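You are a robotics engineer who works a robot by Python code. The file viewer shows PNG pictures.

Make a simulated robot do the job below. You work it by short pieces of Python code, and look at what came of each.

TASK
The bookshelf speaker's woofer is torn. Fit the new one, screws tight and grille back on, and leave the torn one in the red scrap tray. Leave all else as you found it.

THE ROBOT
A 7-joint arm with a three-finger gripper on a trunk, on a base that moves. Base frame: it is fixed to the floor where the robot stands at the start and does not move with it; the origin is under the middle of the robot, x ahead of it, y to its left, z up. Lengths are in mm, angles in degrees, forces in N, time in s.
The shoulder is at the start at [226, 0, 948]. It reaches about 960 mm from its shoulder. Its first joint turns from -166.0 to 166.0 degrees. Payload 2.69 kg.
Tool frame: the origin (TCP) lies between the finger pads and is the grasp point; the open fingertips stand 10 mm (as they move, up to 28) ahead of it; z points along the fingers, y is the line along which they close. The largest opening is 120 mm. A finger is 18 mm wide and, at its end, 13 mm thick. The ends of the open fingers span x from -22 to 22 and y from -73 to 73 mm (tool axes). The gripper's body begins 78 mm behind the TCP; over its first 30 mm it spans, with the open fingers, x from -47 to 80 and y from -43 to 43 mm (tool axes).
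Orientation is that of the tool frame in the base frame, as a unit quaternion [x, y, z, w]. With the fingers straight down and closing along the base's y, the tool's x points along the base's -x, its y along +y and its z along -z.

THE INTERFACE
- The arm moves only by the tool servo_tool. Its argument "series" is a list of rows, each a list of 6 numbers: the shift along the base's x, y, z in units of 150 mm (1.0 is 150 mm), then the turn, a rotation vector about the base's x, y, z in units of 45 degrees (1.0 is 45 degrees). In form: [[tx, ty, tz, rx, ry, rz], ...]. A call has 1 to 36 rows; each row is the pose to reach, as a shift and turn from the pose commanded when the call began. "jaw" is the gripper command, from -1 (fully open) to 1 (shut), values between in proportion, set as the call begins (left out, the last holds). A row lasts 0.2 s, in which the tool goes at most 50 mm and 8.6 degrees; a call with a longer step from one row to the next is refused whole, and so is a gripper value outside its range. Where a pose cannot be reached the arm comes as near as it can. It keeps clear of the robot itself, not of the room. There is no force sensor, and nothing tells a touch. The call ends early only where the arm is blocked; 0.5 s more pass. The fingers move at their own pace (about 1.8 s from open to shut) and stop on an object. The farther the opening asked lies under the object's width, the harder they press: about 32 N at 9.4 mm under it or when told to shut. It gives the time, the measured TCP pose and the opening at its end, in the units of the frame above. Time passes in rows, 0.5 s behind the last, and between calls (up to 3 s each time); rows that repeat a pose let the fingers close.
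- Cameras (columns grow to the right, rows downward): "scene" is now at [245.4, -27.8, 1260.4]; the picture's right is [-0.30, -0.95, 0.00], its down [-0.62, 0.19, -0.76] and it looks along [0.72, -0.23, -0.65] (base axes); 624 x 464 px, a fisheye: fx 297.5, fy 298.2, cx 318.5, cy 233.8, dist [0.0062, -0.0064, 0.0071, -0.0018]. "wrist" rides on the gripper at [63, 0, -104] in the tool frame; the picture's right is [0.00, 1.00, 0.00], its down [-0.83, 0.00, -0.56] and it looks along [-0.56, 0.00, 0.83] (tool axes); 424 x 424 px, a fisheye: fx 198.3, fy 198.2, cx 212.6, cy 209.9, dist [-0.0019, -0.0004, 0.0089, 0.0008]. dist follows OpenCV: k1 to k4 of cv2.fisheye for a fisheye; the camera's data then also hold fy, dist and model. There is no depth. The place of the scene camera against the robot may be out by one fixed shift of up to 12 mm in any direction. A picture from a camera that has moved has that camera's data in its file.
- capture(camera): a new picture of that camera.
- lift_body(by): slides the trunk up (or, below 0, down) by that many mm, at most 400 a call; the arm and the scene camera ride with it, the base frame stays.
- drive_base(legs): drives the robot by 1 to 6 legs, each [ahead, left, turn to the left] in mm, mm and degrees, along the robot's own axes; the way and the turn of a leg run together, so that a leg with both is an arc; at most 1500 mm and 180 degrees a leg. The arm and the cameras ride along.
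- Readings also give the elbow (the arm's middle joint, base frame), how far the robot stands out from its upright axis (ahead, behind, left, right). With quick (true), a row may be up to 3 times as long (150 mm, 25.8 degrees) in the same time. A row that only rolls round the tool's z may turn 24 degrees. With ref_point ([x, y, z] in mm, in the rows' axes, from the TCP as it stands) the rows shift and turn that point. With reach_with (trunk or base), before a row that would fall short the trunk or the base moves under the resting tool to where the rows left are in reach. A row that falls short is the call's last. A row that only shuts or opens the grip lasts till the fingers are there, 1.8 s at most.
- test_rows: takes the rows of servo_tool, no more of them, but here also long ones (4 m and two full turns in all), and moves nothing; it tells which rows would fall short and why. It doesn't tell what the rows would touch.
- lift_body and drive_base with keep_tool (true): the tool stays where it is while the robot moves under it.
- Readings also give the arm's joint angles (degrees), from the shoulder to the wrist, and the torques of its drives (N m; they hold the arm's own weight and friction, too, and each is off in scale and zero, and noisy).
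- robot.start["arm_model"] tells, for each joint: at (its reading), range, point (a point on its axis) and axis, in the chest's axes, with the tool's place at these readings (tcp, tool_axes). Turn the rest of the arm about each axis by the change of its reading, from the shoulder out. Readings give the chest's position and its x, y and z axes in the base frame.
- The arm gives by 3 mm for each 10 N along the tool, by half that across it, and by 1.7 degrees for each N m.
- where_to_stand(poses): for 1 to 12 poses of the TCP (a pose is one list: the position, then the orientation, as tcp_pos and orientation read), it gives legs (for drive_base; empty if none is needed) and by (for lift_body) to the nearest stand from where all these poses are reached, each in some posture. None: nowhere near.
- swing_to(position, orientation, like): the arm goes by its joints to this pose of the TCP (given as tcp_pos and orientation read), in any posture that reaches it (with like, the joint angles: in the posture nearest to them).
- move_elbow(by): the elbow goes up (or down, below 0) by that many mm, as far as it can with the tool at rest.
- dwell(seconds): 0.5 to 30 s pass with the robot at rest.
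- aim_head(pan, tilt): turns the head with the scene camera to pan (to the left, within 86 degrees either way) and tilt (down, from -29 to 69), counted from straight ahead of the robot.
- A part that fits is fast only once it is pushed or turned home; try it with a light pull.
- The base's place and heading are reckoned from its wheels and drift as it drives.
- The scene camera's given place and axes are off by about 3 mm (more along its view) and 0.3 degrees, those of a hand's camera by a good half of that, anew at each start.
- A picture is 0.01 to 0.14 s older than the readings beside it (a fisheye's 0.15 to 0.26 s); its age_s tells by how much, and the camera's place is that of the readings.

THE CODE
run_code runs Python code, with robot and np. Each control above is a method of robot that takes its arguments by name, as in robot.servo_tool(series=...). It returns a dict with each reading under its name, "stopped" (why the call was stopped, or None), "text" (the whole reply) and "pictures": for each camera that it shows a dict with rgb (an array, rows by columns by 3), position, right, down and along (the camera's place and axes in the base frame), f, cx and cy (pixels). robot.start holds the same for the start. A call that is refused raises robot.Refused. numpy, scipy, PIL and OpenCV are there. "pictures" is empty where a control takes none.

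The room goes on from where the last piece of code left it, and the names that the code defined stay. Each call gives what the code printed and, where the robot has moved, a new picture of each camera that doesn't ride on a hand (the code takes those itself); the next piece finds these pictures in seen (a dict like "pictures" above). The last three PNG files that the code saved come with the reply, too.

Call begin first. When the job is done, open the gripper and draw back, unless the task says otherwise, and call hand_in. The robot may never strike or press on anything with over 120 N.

Request:
begin()

```text
The code runs in /workdir/runs/start0.
time_s: 0.0
tcp_pos: [569.1, -77.2, 1040.6]
orientation: [0.0, 1.0, 0.0, 0.0]
grip_width: 119.9
joint angles: [-48.2, 112.3, 52.2, 108.0, 53.7, 114.9, 104.2]
joint torques: [0.42, 16.55, -5.63, -3.71, -0.31, 0.04, 0.08]
elbow: [461.7, 223.8, 1105.9]
trunk travel left (down, up): [-525.0, 88.0]
robot x, y, heading: [2.1, -2.2, -0.2]
stands out: [616.0, 306.0, 306.0, 306.0]
chest position: [126.1, -0.0, 948.4]
chest axes: [[1.0, 0.0, 0.0], [0.0, 1.0, 0.0], [0.0, 0.0, 1.0]]
head pan, tilt: [-17.3, 40.7]
at 0 s; pictures: scene
```

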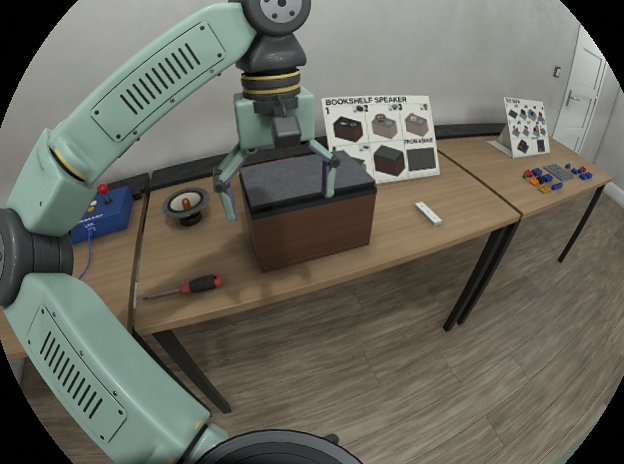

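```python
import json, os
from PIL import Image
print({k:(v if k!='pictures' else list(v.keys())) for k,v in robot.start.items()})
print([m for m in dir(robot) if not m.startswith('_')])
r=robot.capture(camera='wrist')
print(r['text'])
p=r['pictures']['wrist']
print({k:v for k,v in p.items() if k!='rgb'})
Image.fromarray(p['rgb']).resize((1060,1060),Image.LANCZOS).save('w.png')
s=robot.start['pictures']['scene']
print({k:v for k,v in s.items() if k!='rgb'})
Image.fromarray(s['rgb']).resize((1560,1160),Image.LANCZOS).save('s.png')
```

```text
{'stopped': None, 'text': 'time_s: 0.0\ntcp_pos: [569.1, -77.2, 1040.6]\norientation: [0.0, 1.0, 0.0, 0.0]\ngrip_width: 119.9\njoint angles: [-48.2, 112.3, 52.2, 108.0, 53.7, 114.9, 104.2]\njoint torques: [0.42, 16.55, -5.63, -3.71, -0.31, 0.04, 0.08]\nelbow: [461.7, 223.8, 1105.9]\ntrunk travel left (down, up): [-525.0, 88.0]\nrobot x, y, heading: [2.1, -2.2, -0.2]\nstands out: [616.0, 306.0, 306.0, 306.0]\nchest position: [126.1, -0.0, 948.4]\nchest axes: [[1.0, 0.0, 0.0], [0.0, 1.0, 0.0], [0.0, 0.0, 1.0]]\nhead pan, tilt: [-17.3, 40.7]', 'time_s': 0.0, 'tcp_pos': [569.1, -77.2, 1040.6], 'orientation': [0.0, 1.0, 0.0, 0.0], 'grip_width': 119.9, 'joint angles': [-48.2, 112.3, 52.2, 108.0, 53.7, 114.9, 104.2], 'joint torques': [0.42, 16.55, -5.63, -3.71, -0.31, 0.04, 0.08], 'elbow': [461.7, 223.8, 1105.9], 'trunk travel left (down, up)': [-525.0, 88.0], 'robot x, y, heading': [2.1, -2.2, -0.2], 'stands out': [616.0, 306.0, 306.0, 306.0], 'chest position': [126.1, -0.0, 948.4], 'chest axes': [[1.0, 0.0, 0.0], [0.0, 1.0, 0.0], [0.0, 0.0, 1.0]], 'head pan, tilt': [-17.3, 40.7], 'pictures': ['scene', 'wrist'], 'arm_model': {'at': [-48.17, 112.3, 52.19, 108.01, 53.73, 114.93, 104.17], 'range': [[-164.0, 164.0], [-66.0, 124.0], [-147.0, 147.0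], [2.0, 147.0], [-164.0, 164.0], [-115.0, 115.0], [-172.0, 172.0]], 'point': [[100.0, 0.0, 100.0], [100.0, 0.0, 0.0], [166.6, 74.4, 41.0], [337.4, 223.5, 156.6], [388.4, 137.7, 224.2], [442.6, -77.5, 327.5], [442.6, -77.6, 257.5]], 'axis': [[0.0, 0.0, -1.0], [0.7451, -0.667, 0.0], [0.6171, 0.6893, 0.3795], [0.6568, -0.1855, -0.7309], [0.2215, -0.8791, 0.4221], [0.9697, 0.2443, -0.0001], [0.0001, -0.0006, -1.0]], 'slides': [False, False, False, False, False, False, False], 'tcp': [442.6, -77.7, 92.1], 'tool_axes': [[-1.0, 0.0005, -0.0001], [0.0005, 1.0, -0.0006], [0.0001, -0.0006, -1.0]]}}
['Refused', 'start']
taken
{'position': array([ 505.5,  -77.1, 1143.6]), 'right': array([-5.5e-03,  1.0e+00,  7.0e-04]), 'down': array([0.8317, 0.0042, 0.5552]), 'along': array([ 0.5552,  0.0036, -0.8317]), 'f': 198.3, 'cx': 212.6, 'cy': 209.9, 'fy': 198.2, 'dist': array([-0.0019, -0.0004,  0.0089,  0.0008]), 'model': 'fisheye', 'age_s': 0.209}
{'position': array([ 245.4,  -27.8, 1260.4]), 'right': array([-0.2972, -0.9548,  0.    ]), 'down': array([-0.6226,  0.1937, -0.7582]), 'along': array([ 0.724 , -0.2253, -0.652 ]), 'f': 297.5, 'cx': 318.5, 'cy': 233.8, 'fy': 298.2, 'dist': array([ 0.0062, -0.0064,  0.0071, -0.0018]), 'model': 'fisheye', 'age_s': 0.222}
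at 0 s; pictures: w.png, s.png
```

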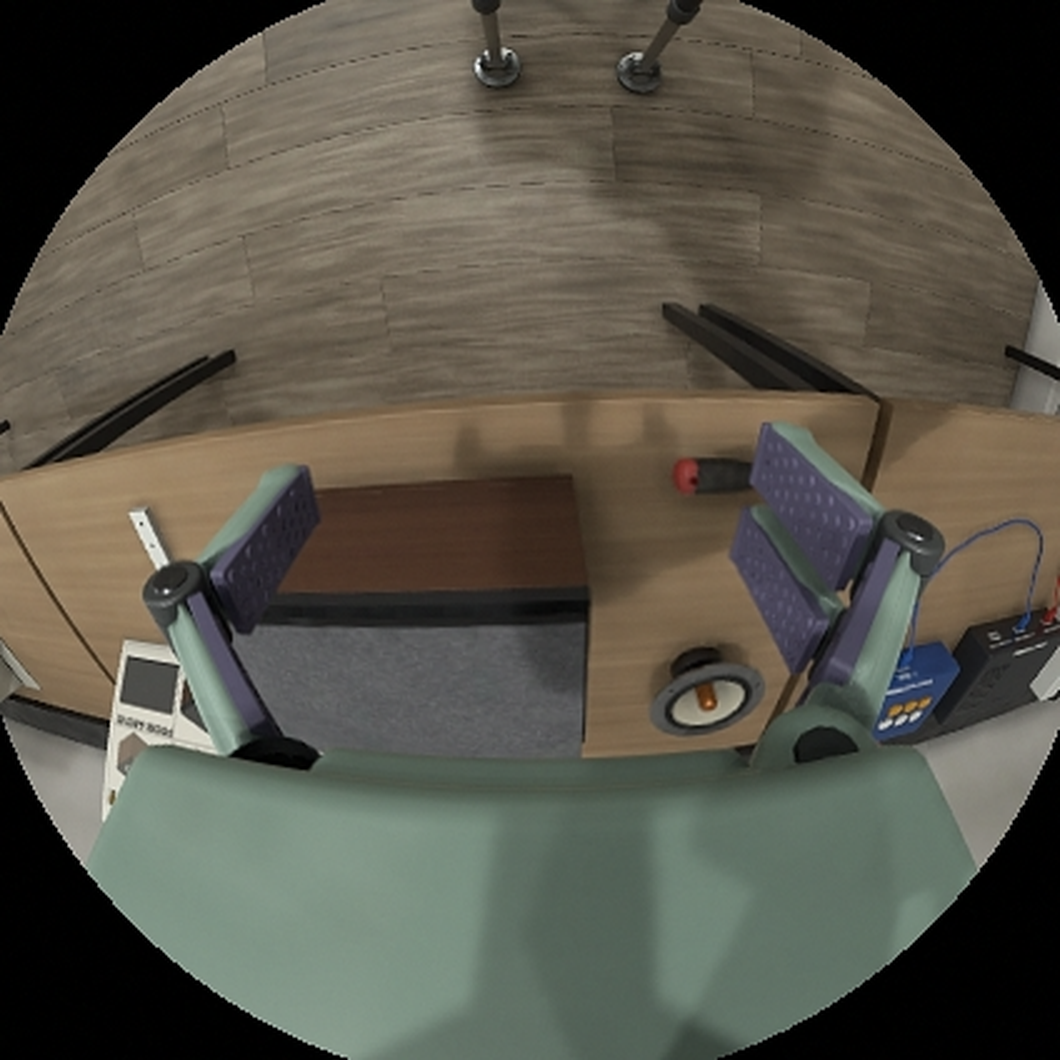

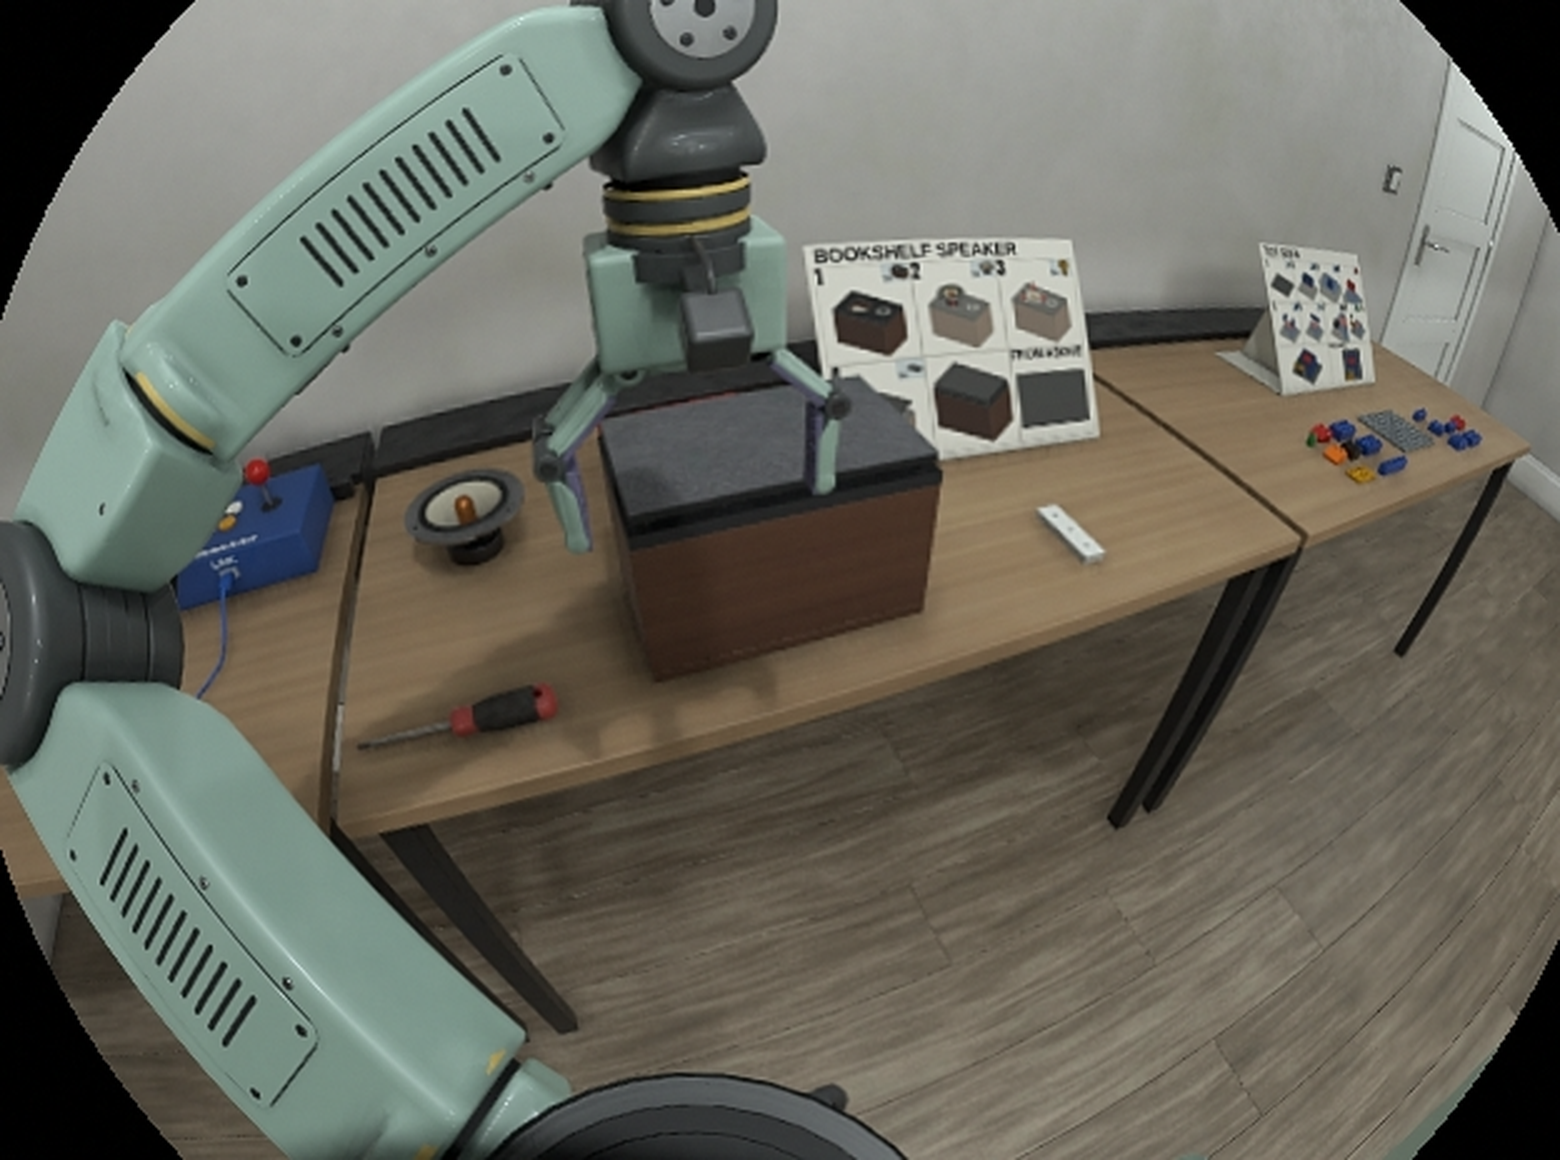

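```python
import cv2, time
from scipy.spatial.transform import Rotation as Rot
from PIL import ImageDraw
np.set_printoptions(precision=2, suppress=True, linewidth=160)
def camR(p):
    return np.stack([p['right'],p['down'],p['along']],1).astype(float)
def ray(p,u,v):
    x=(u-p['cx'])/p['f']; y=(v-p['cy'])/p.get('fy',p['f'])
    td=np.hypot(x,y); k=p['dist']; th=td
    for i in range(20):
        t2=th*th
        f=th*(1+k[0]*t2+k[1]*t2**2+k[2]*t2**3+k[3]*t2**4)-td
        df=1+3*k[0]*t2+5*k[1]*t2**2+7*k[2]*t2**3+9*k[3]*t2**4
        th-=f/df
    s=np.sin(th)/max(td,1e-12)
    d=camR(p)@np.array([x*s,y*s,np.cos(th)])
    return d/np.linalg.norm(d)
def proj(p,P):
    P=np.asarray(P,float)
    c=(P-np.asarray(p['position']))@camR(p)
    r=np.hypot(c[...,0],c[...,1]); th=np.arctan2(r,c[...,2]); k=p['dist']; t2=th*th
    td=th*(1+k[0]*t2+k[1]*t2**2+k[2]*t2**3+k[3]*t2**4)
    s=td/np.maximum(r,1e-12)
    return np.stack([p['cx']+p['f']*c[...,0]*s,p['cy']+p.get('fy',p['f'])*c[...,1]*s],-1)
def onz(p,u,v,z):
    d=ray(p,u,v); o=np.asarray(p['position'],float)
    return o+d*(z-o[2])/d[2]
def tri(obs):
    A=np.zeros((3,3)); b=np.zeros(3); L=[]
    for p,u,v in obs:
        d=ray(p,u,v); o=np.asarray(p['position'],float)
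        M=np.eye(3)-np.outer(d,d); A+=M; b+=M@o; L.append((M,o))
    X=np.linalg.solve(A,b)
    return X,[round(float(np.linalg.norm(M@(X-o))),2) for M,o in L]
def S(x,k=2.5): return (x+0.5)/k-0.5
s0=robot.start['pictures']['scene']; w0=p
def t2(a,b): return tri([(s0,S(a[0]),S(a[1])),(w0,S(b[0]),S(b[1]))])
print('box near-left bottom',t2((655,681),(573,477)))
print('box near-left top',t2((628,531),(589,604)))
print('plug top',t2((463,498),(709,705)))
print('driver end',t2((553,700),(676,476)))
print('white strip near',t2((1096,556),(140,511)))
print('table corner',t2((335,824),(879,399)))
```

```text
box near-left bottom (array([709.99, -38.73, 761.4 ]), [1.42, 1.42])
box near-left top (array([701.72, -40.46, 934.29]), [3.04, 3.04])
plug top (array([972.88, 133.66, 826.64]), [5.61, 5.61])
driver end (array([705.54,  54.28, 767.03]), [3.22, 3.22])
white strip near (array([ 751.15, -544.8 ,  752.77]), [4.21, 4.21])
table corner (array([620.92, 267.82, 751.96]), [6.05, 6.05])
at 0 s; pictures: none, as the robot has not moved
```

```python
R0=np.diag([-1.,1,-1])
def Rz(a): return Rot.from_euler('z',a,degrees=True).as_matrix()
def Ry(a): return Rot.from_euler('y',a,degrees=True).as_matrix()
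def Rx(a): return Rot.from_euler('x',a,degrees=True).as_matrix()
def Rd(yaw=0): return Rz(yaw)@R0
class St: pass
st=St(); st.r=robot.start; st.cp=np.array(robot.start['tcp_pos'],float); st.cR=Rot.from_quat(robot.start['orientation']).as_matrix()
def meas(r=None):
    r=r or st.r
    return np.array(r['tcp_pos'],float),Rot.from_quat(r['orientation']).as_matrix()
def sync(r=None):
    if r is not None: st.r=r
    st.cp,st.cR=meas()
def rows_for(way,step=40,astep=7,hold=0):
    rows=[]; p0,Ra=st.cp.copy(),st.cR.copy()
    for p1,Rb in way:
        p1=np.array(p1,float); Rb=Ra if Rb is None else Rb
        rv=Rot.from_matrix(Rb@Ra.T).as_rotvec()
        n=max(1,int(np.ceil(np.linalg.norm(p1-p0)/step-1e-6)),int(np.ceil(np.degrees(np.linalg.norm(rv))/astep-1e-6)))
        for i in range(1,n+1):
            pp=p0+(p1-p0)*i/n; RR=Rot.from_rotvec(rv*i/n).as_matrix()@Ra
            rows.append((pp,RR))
        p0,Ra=p1,Rb
    rows+= [rows[-1]]*hold
    return rows
def enc(rows):
    out=[]
    for pp,RR in rows:
        out.append(list((pp-st.cp)/150)+list(np.degrees(Rot.from_matrix(RR@st.cR.T).as_rotvec())/45))
    return [[float(x) for x in o] for o in out]
def rep(r=None,tag=''):
    r=r or st.r
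    p,R=meas(r)
    print(tag,'t=%.0f'%r['time_s'],'tcp',p,'err',p-st.cp,'aerr',np.degrees(Rot.from_matrix(R@st.cR.T).as_rotvec()),'w',r['grip_width'],'stop',r['stopped'])
def run_rows(rows,jaw=None,**kw):
    while rows:
        n=0
        while n<min(36,len(rows)) and np.degrees(np.linalg.norm(Rot.from_matrix(rows[n][1]@st.cR.T).as_rotvec()))<170: n+=1
        ch,rows=rows[:n],rows[n:]
        a=dict(series=enc(ch)); a.update(kw)
        if jaw is not None: a['jaw']=float(jaw); jaw=None
        r=robot.servo_tool(**a); st.r=r
        st.cp,st.cR=ch[-1][0].copy(),ch[-1][1].copy()
        if r['stopped']:
            print('STOPPED',r['stopped']); print(r['text']); sync(); return False
    return True
def go(p=None,R=None,jaw=None,step=40,astep=7,hold=0,v=True,**kw):
    p=st.cp if p is None else p
    ok=run_rows(rows_for([(p,R)],step,astep,hold),jaw,**kw)
    if v: rep()
    return ok
def path(way,jaw=None,step=40,astep=7,hold=0,v=True,**kw):
    ok=run_rows(rows_for(way,step,astep,hold),jaw,**kw)
    if v: rep()
    return ok
def test(way):
    rows=rows_for(way,step=150,astep=30)
    r=robot.test_rows(series=enc(rows)); print(r['text']); return r
def J(w): return float(np.clip(1-w/60.,-1,1))
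def grip(w,n=1):
    return go(jaw=J(w),hold=n-1)
def cap(c='wrist'):
    return robot.capture(camera=c)['pictures'][c]
def show(p,name,k=2.5,box=None,marks=None,gain=1.0):
    a=p['rgb']
    if gain!=1.0: a=np.clip(255*(a/255.)**(1/gain),0,255).astype(np.uint8)
    im=Image.fromarray(a); x0=y0=0
    if box: im=im.crop(box); x0,y0=box[:2]
    im=im.resize((int(im.width*k),int(im.height*k)),Image.BICUBIC)
    if marks is not None:
        d=ImageDraw.Draw(im)
        for P in marks:
            u,v=proj(p,P); u=(u-x0+.5)*k-.5; v=(v-y0+.5)*k-.5
            d.ellipse([u-2,v-2,u+2,v+2],fill=(0,255,0))
    im.save(name)
def persp(p,target,name=None,fov=60,size=900,up=None,gain=1.0):
    o=np.asarray(p['position'],float); z=np.asarray(target,float)-o; z/=np.linalg.norm(z)
    up=np.array([0,0,1.]) if up is None else np.asarray(up,float)
    x=np.cross(z,up); x/=np.linalg.norm(x); y=np.cross(z,x)
    f=size/2/np.tan(np.radians(fov/2)); g=(np.arange(size)-size/2+.5)/f
    D=z+g[None,:,None]*x+g[:,None,None]*y
    uv=proj(p,o+D*100).astype(np.float32)
    a=cv2.remap(p['rgb'],uv[...,0],uv[...,1],cv2.INTER_CUBIC)
    if gain!=1.0: a=np.clip(255*(a/255.)**(1/gain),0,255).astype(np.uint8)
    if name: Image.fromarray(a).save(name)
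    return a
def ortho(p,z,xr,yr,name=None,k=3,grid=None,gain=1.0,marks=None):
    # top view: up = +x, left = +y
    xs=np.arange(xr[1],xr[0],-1/k); ys=np.arange(yr[1],yr[0],-1/k)
    P=np.stack(np.broadcast_arrays(xs[:,None],ys[None,:],z),-1)
    uv=proj(p,P).astype(np.float32)
    a=cv2.remap(p['rgb'],uv[...,0],uv[...,1],cv2.INTER_CUBIC)
    if gain!=1.0: a=np.clip(255*(a/255.)**(1/gain),0,255).astype(np.uint8)
    im=Image.fromarray(a); d=ImageDraw.Draw(im,'RGBA')
    if grid:
        for x in np.arange(np.ceil(xr[0]/grid)*grid,xr[1],grid):
            v=(xr[1]-x)*k; d.line([0,v,im.width,v],fill=(0,255,255,50)); d.text((2,v),'%d'%x,fill=(255,255,0))
        for y in np.arange(np.ceil(yr[0]/grid)*grid,yr[1],grid):
            u=(yr[1]-y)*k; d.line([u,0,u,im.height],fill=(0,255,255,50)); d.text((u+1,2),'%d'%y,fill=(255,255,0))
    if marks is not None:
        for m in marks:
            u=(yr[1]-m[1])*k; v=(xr[1]-m[0])*k; d.ellipse([u-2,v-2,u+2,v+2],fill=(0,255,0))
    if name: im.save(name)
    return im
print('card BL/BR',onz(s0,S(940),S(459),755),onz(s0,S(1098),S(436),755))
test([([700,-200,1100],Rd(0)),([800,-300,1080],Rd(-20))])
go([700,-200,1100],Rd(0))
w1=cap(); show(w1,'w.png')
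```

```text
card BL/BR [ 995.94 -461.08  755.  ] [ 998.26 -731.81  755.  ]
would fall short: row 2, 3 (row 2: joint 2, 6 at its end (1 is at the shoulder); short by 13.0 mm and 1.0 degrees; the last pose is in reach with the trunk moved by 50.0 mm; with reach_with the robot looks for a place from which the rows are in reach)
 t=2 tcp [ 687.  -189.4 1093.3] err [-13.   10.6  -6.7] aerr [0.23 0.23 0.11] w 119.9 stop None
at 2 s; pictures: scene, w.png
```

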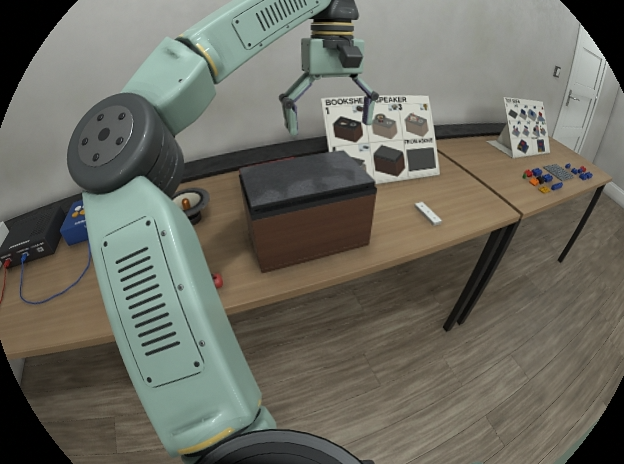

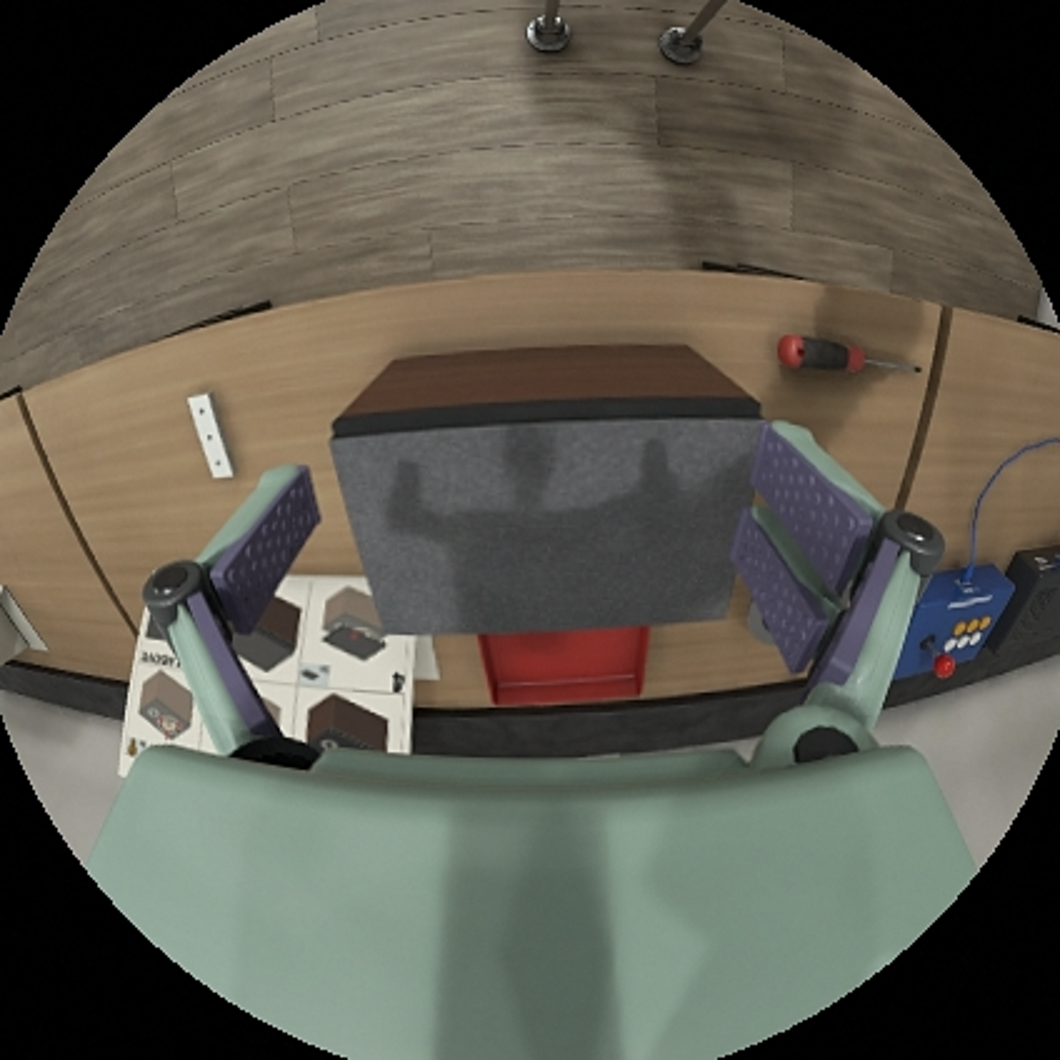

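```python
sync()
r=robot.lift_body(by=85); sync(r); print(r['text'])
AM=robot.start['arm_model']
q0=np.array(AM['at']); PT=np.array(AM['point']); AX=np.array(AM['axis']); AX/=np.linalg.norm(AX,axis=1)[:,None]; QR=np.array(AM['range'])
T0=np.array(AM['tcp']); TR0=np.array(AM['tool_axes']).T
def fk(q,pts=False):
    R=np.eye(3); t=np.zeros(3); Ps=[];As=[]
    for i in range(7):
        Ps.append(R@PT[i]+t); As.append(R@AX[i])
        Ri=Rot.from_rotvec(AX[i]*np.radians(q[i]-q0[i])).as_matrix()
        t=t+R@(PT[i]-Ri@PT[i]); R=R@Ri
    if pts: return R@T0+t,R@TR0,np.array(Ps),np.array(As)
    return R@T0+t,R@TR0
pp,RR=fk(np.array(r['joint angles'])); print(pp+np.array(r['chest position']),RR)
s1=cap('scene'); show(s1,'s.png',k=4,box=(200,100,480,330))
w2=cap()
ortho(w1,755,(550,1250),(-750,350),'o.png',k=1.2,grid=100)
```

```text
time_s: 3.1
tcp_pos: [688.0, -189.7, 1176.9]
orientation: [0.0, 1.0, 0.0, 0.0]
grip_width: 119.9
joint angles: [-21.6, 123.8, 71.5, 71.1, 60.7, 115.5, 118.1]
joint torques: [0.85, 21.8, -6.16, -2.87, -0.43, 0.17, 0.1]
elbow: [510.5, 77.3, 1243.0]
trunk travel left (down, up): [-610.0, 3.0]
robot x, y, heading: [2.1, -2.2, -0.2]
stands out: [736.0, 306.0, 306.0, 306.0]
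chest position: [126.1, 0.3, 1032.9]
chest axes: [[1.0, 0.0, -0.0002], [0.0, 1.0, 0.0], [0.0002, 0.0, 1.0]]
head pan, tilt: [-17.3, 40.7]
[ 687.19 -188.67 1177.35] [[-1.  0. -0.]
 [ 0.  1.  0.]
 [ 0.  0. -1.]]
at 3 s; pictures: scene, s.png, o.png
```

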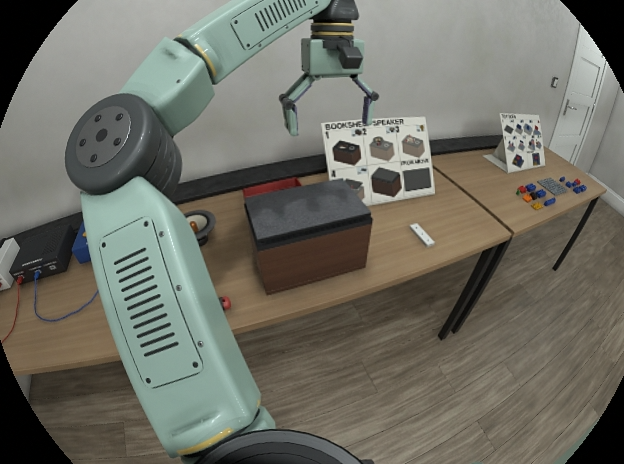

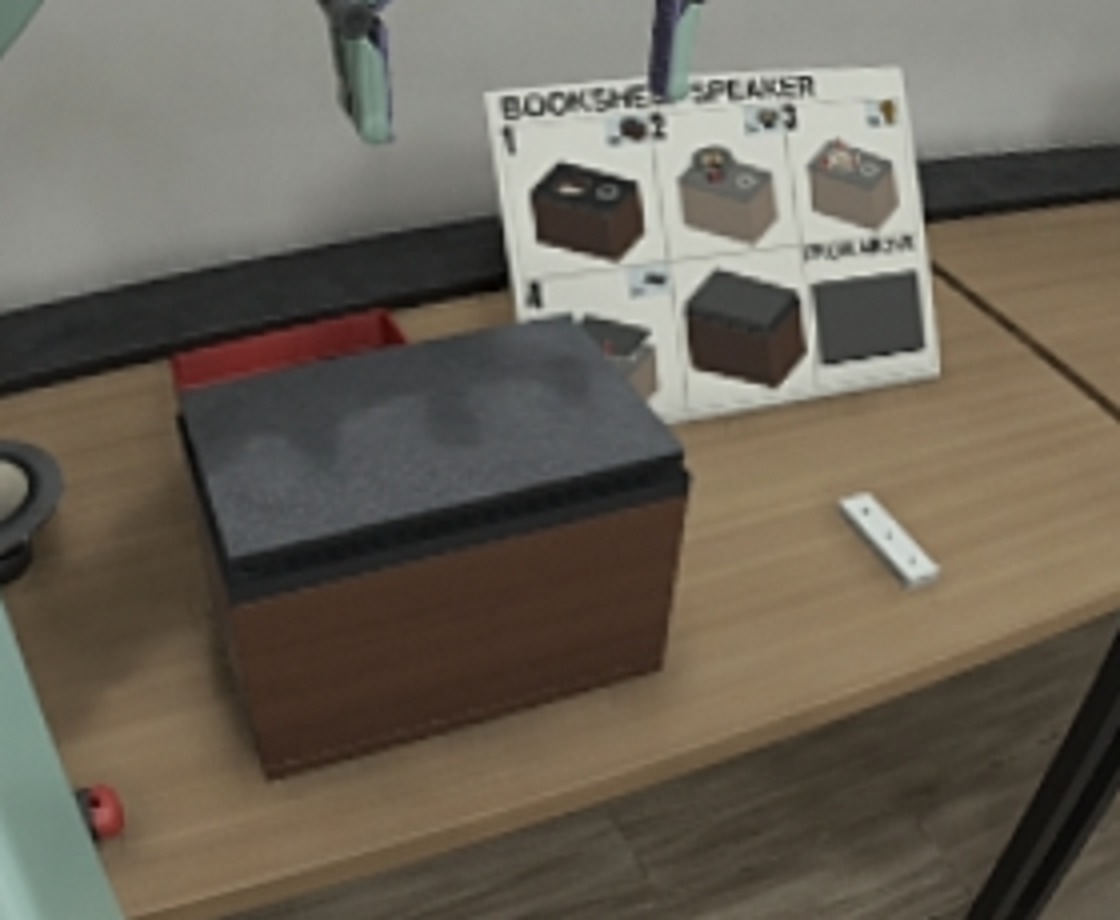

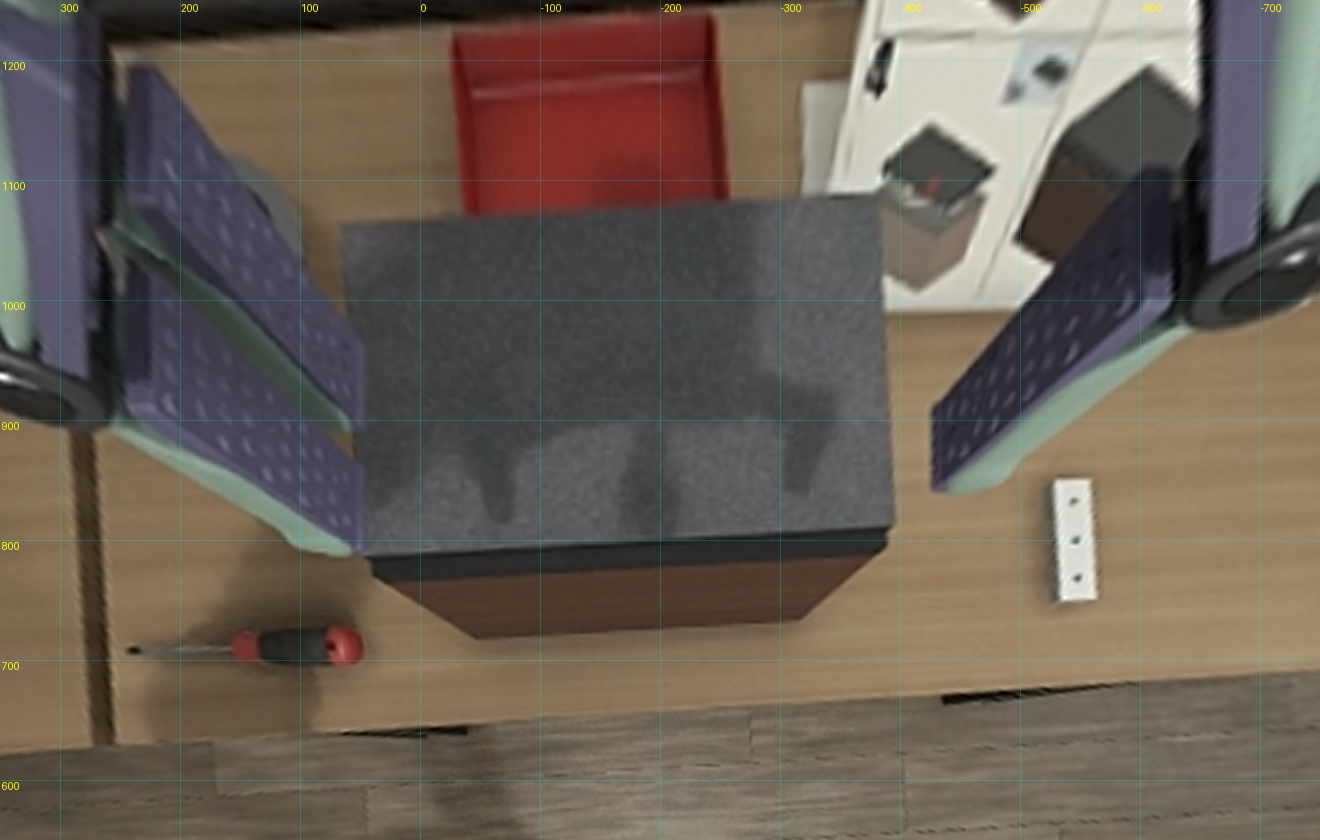

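```python
Rc=Rz(-10)@Ry(-50)@R0
way=[([740,-420,1120],Rz(-10)@Ry(-30)@R0),([850,-520,990],Rc)]
r=test(way)
if 'would fall short' not in r['text']:
    path(way)
    w=cap(); show(w,'w.png'); print(st.r['text'])
    persp(w,[1040,-540,870],'c.png',fov=80,size=1100)
```

```text
every row is in reach
 t=6 tcp [ 849.3 -519.2  991.2] err [-0.7  0.8  1.2] aerr [ 0.03  0.01 -0.11] w 119.9 stop None
time_s: 6.0
tcp_pos: [849.3, -519.2, 991.2]
orientation: [0.08, 0.903, -0.037, 0.421]
grip_width: 119.9
joint angles: [19.5, 104.0, 96.1, 55.7, 121.4, 72.9, 109.2]
joint torques: [0.14, 30.74, -5.87, -1.4, 1.15, -0.37, 0.1]
elbow: [546.7, -150.7, 1113.8]
joints allow a turn about the tool's z of: [60.0, -300.0]
trunk travel left (down, up): [-610.0, 3.0]
robot x, y, heading: [2.1, -2.1, -0.2]
stands out: [883.0, 306.0, 306.0, 595.0]
chest position: [126.5, -0.1, 1031.2]
chest axes: [[1.0, 0.0001, 0.0001], [-0.0001, 1.0, -0.0001], [-0.0001, 0.0001, 1.0]]
head pan, tilt: [-17.3, 40.7]
at 6 s; pictures: scene, w.png, c.png
```

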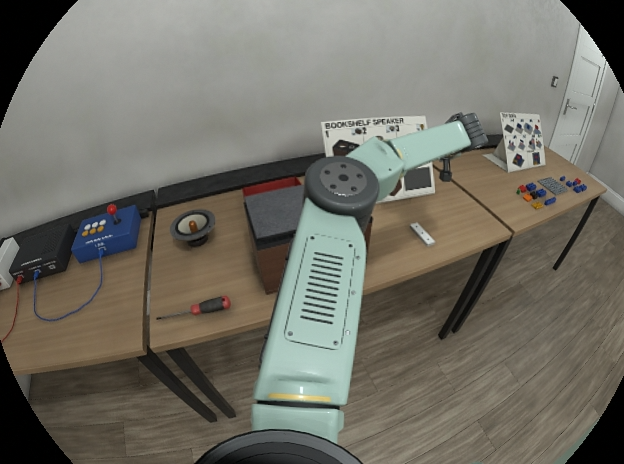

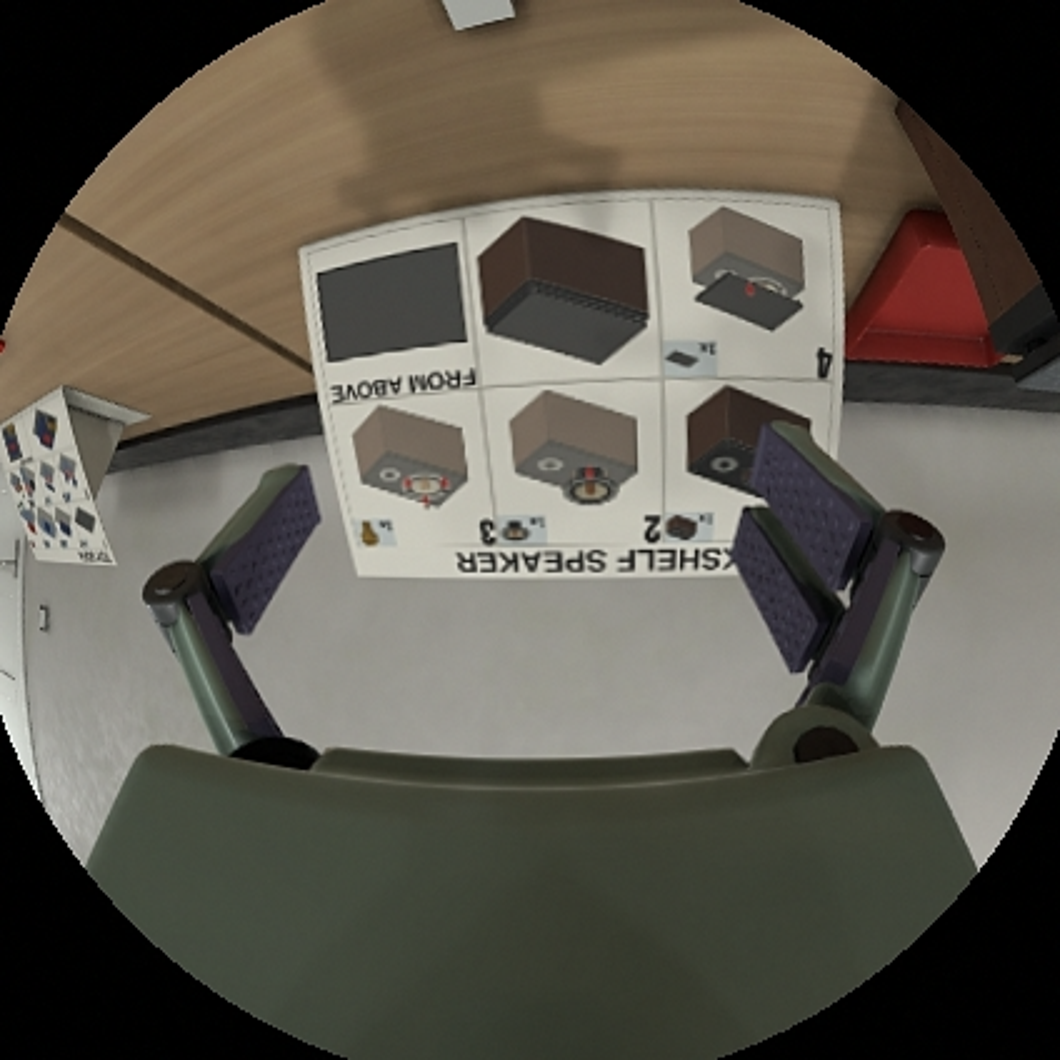

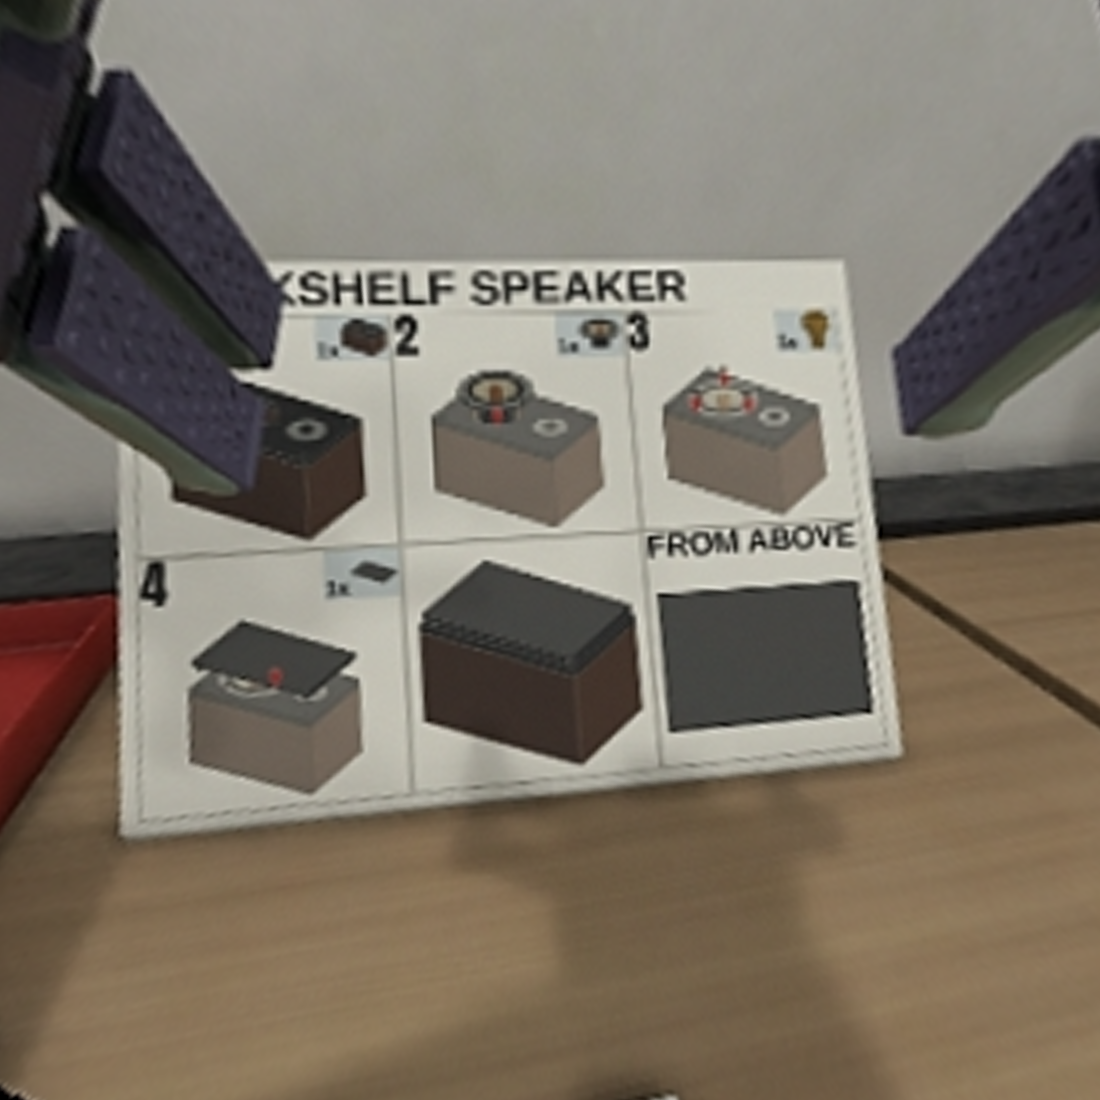

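```python
way=[([940,-540,1010],Rz(0)@Ry(-45)@R0)]
r=test(way)
if 'would fall short' not in r['text']:
    path(way)
    w=cap(); 
    persp(w,[1050,-540,890],'c.png',fov=85,size=1200)
    persp(w,[800,-320,930],'d.png',fov=70,size=900,gain=1.5)
```

```text
would fall short: row 1 (row 1: the arm is stretched; short by 48.0 mm and 6.0 degrees; no clear posture reaches the last pose from here; it does with the base 200.0 mm ahead and 0.0 to the left; with reach_with the robot looks for a place from which the rows are in reach)
at 6 s; pictures: scene
```

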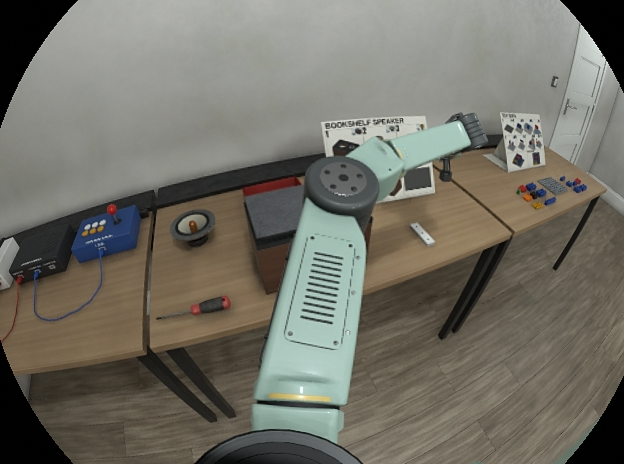

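```python
path([([740,-420,1120],Rz(-10)@Ry(-30)@R0),([600,-280,1130],Rd(-10))])
r=robot.drive_base(legs=[[180,-190,0]]); sync(r); print(r['text'])
r=robot.aim_head(pan=0,tilt=48); sync(r)
w=cap(); show(w,'w.png')
```

```text
t=8 tcp [ 599.4 -278.4 1130.2] err [-0.6  1.6  0.2] aerr [-0.29 -0.67 -0.1 ] w 119.9 stop None
time_s: 10.7
tcp_pos: [775.7, -471.9, 1130.0]
orientation: [0.09, 0.996, -0.002, 0.003]
grip_width: 119.9
joint angles: [-12.1, 114.3, 63.0, 86.7, 64.7, 115.5, 103.7]
joint torques: [0.15, 20.3, -6.71, -1.65, -0.14, -0.01, 0.01]
elbow: [725.3, -154.7, 1196.0]
trunk travel left (down, up): [-610.0, 3.0]
robot x, y, heading: [178.2, -191.0, -0.2]
stands out: [647.0, 306.0, 306.0, 361.0]
chest position: [304.7, -191.3, 1031.4]
chest axes: [[1.0, -0.0025, 0.0003], [0.0025, 1.0, -0.0002], [-0.0003, 0.0002, 1.0]]
head pan, tilt: [-17.3, 40.7]
at 12 s; pictures: scene, w.png
```

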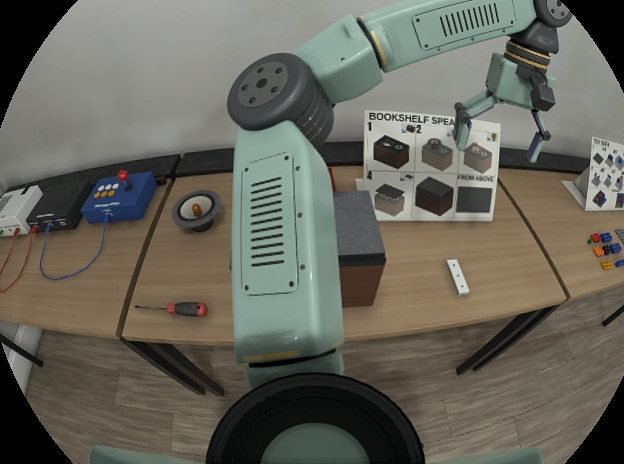

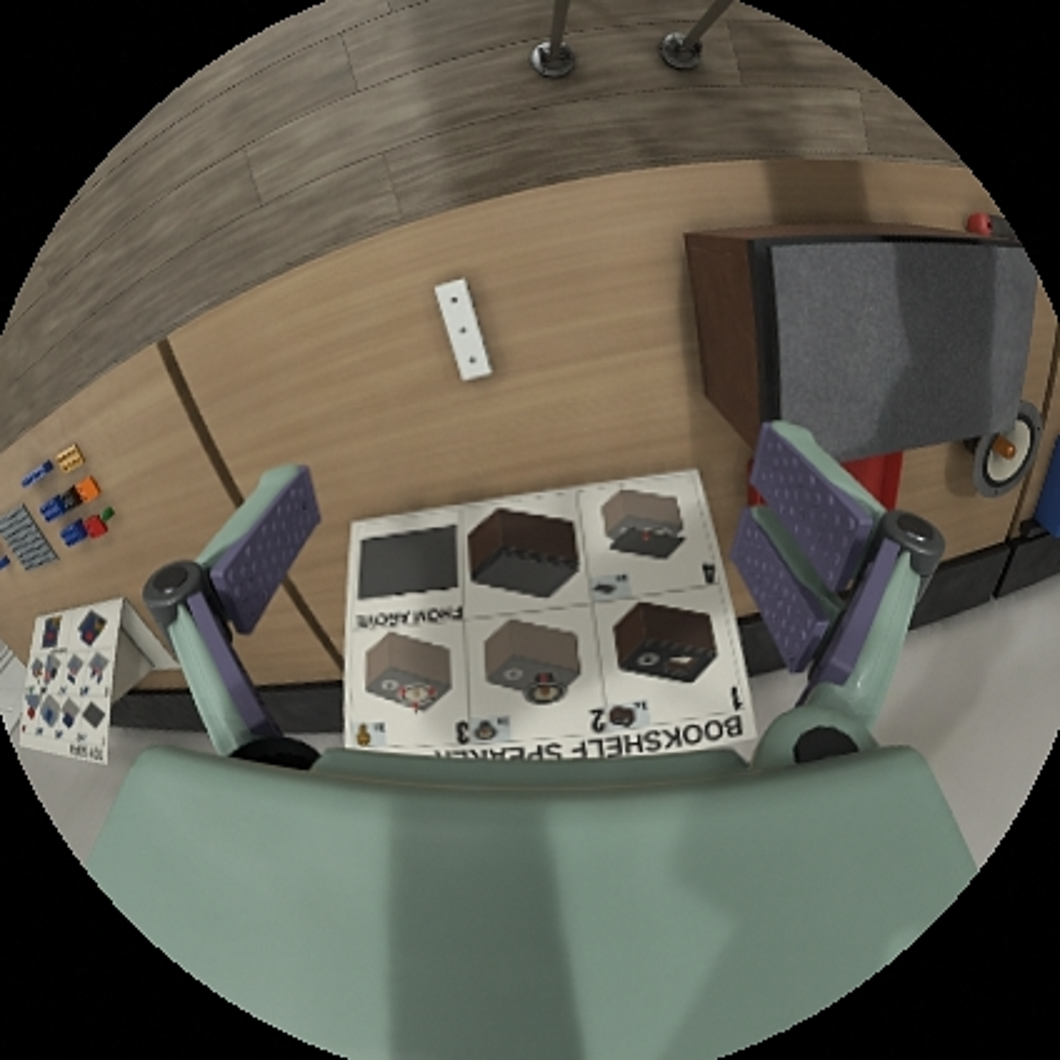

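```python
wA=w
way=[([950,-520,1020],Rz(0)@Ry(-45)@R0)]
r=test(way)
if 'would fall short' not in r['text']:
    path(way)
    w=cap(); wB=w
    persp(w,[1050,-520,890],'c.png',fov=90,size=1200)
    show(w,'w.png')
```

```text
every row is in reach
 t=14 tcp [ 949.2 -521.9 1020.4] err [-0.8 -1.9  0.4] aerr [ 0.15  0.08 -0.06] w 119.9 stop None
at 14 s; pictures: scene, c.png, w.png
```

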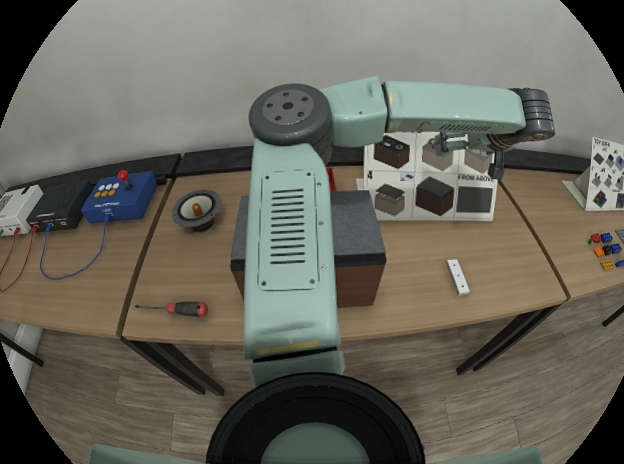

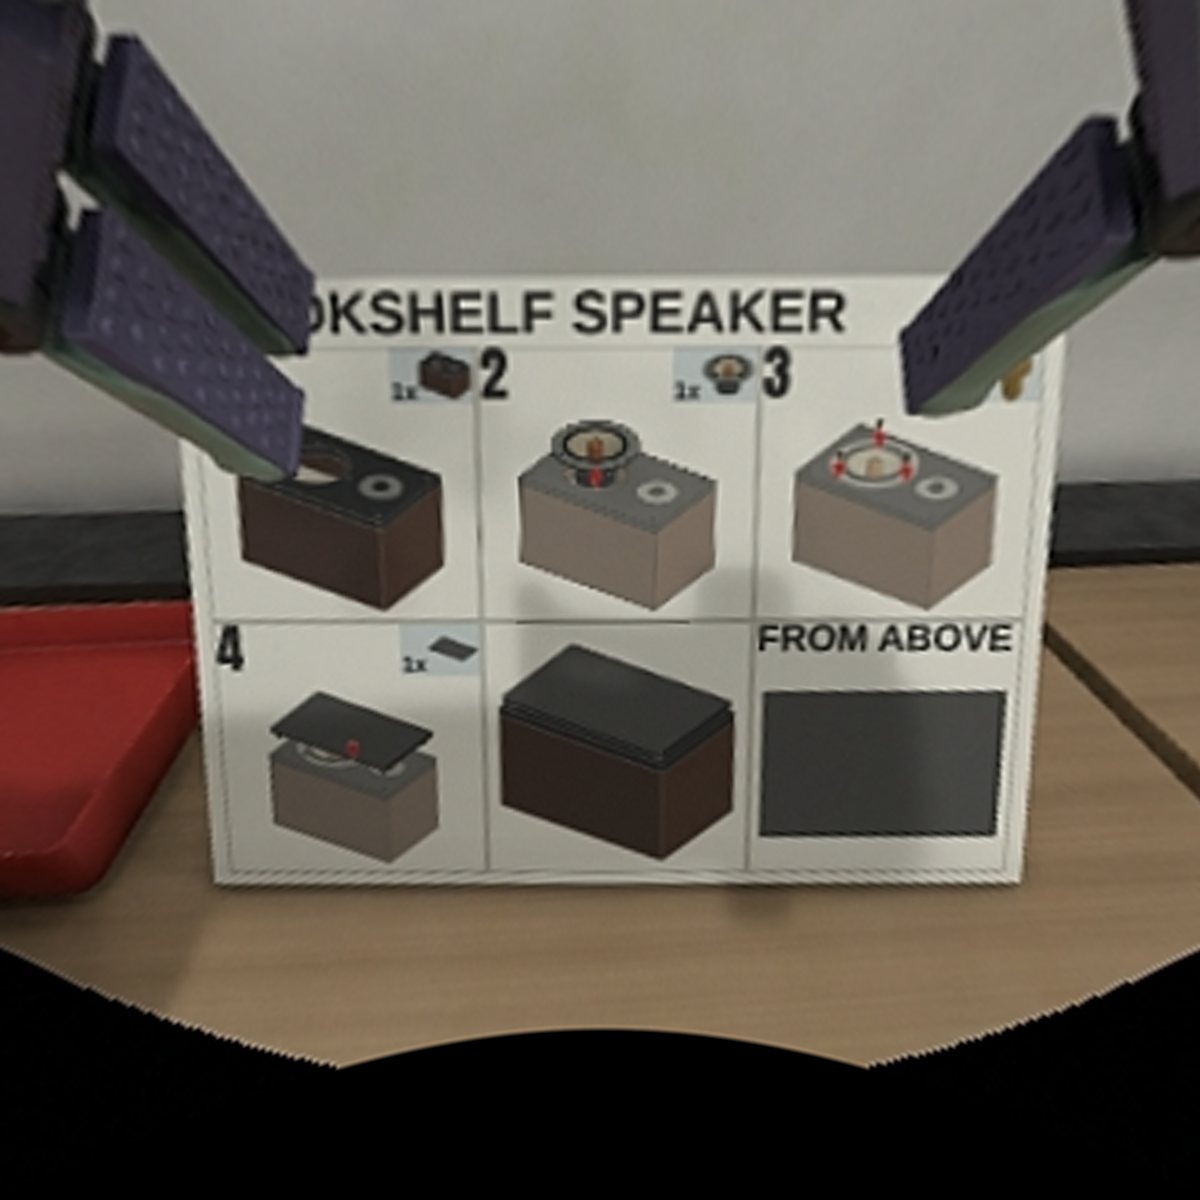

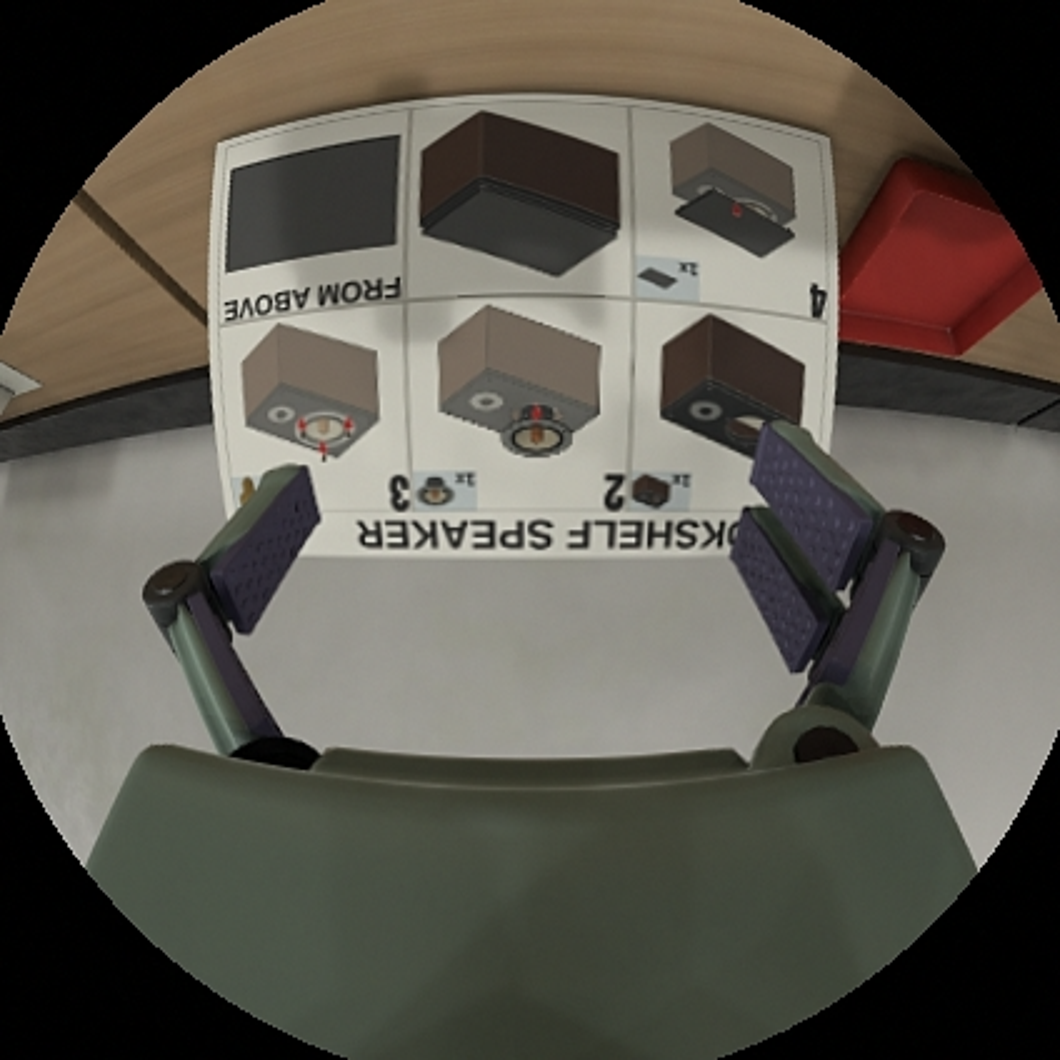

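```python
CAM=np.array([63,0,-104.])
def tcp_for_cam(c,R): return np.array(c,float)-R@CAM
Rv=Rz(45)@Ry(-50)@R0
pv=tcp_for_cam([640,-500,940],Rv); print(pv)
way=[([800,-500,1040],Rz(20)@Ry(-45)@R0),(pv+[0,-10,100],Rv),(pv,Rv)]
r=test(way)
if 'would fall short' not in r['text']:
    path(way); print(st.r['text'])
    w=cap(); wC=w
    persp(w,[780,-260,925],'c.png',fov=60,size=1200,gain=1.6)
    show(w,'w.png')
```

```text
[ 724.97 -415.03  921.41]
would fall short: row 3, 4 (row 3: joint 2, 6 at its end (1 is at the shoulder); short by 63.0 mm and 15.0 degrees; another posture of the arm reaches the last pose; with reach_with the robot looks for a place from which the rows are in reach)
at 14 s; pictures: scene
```

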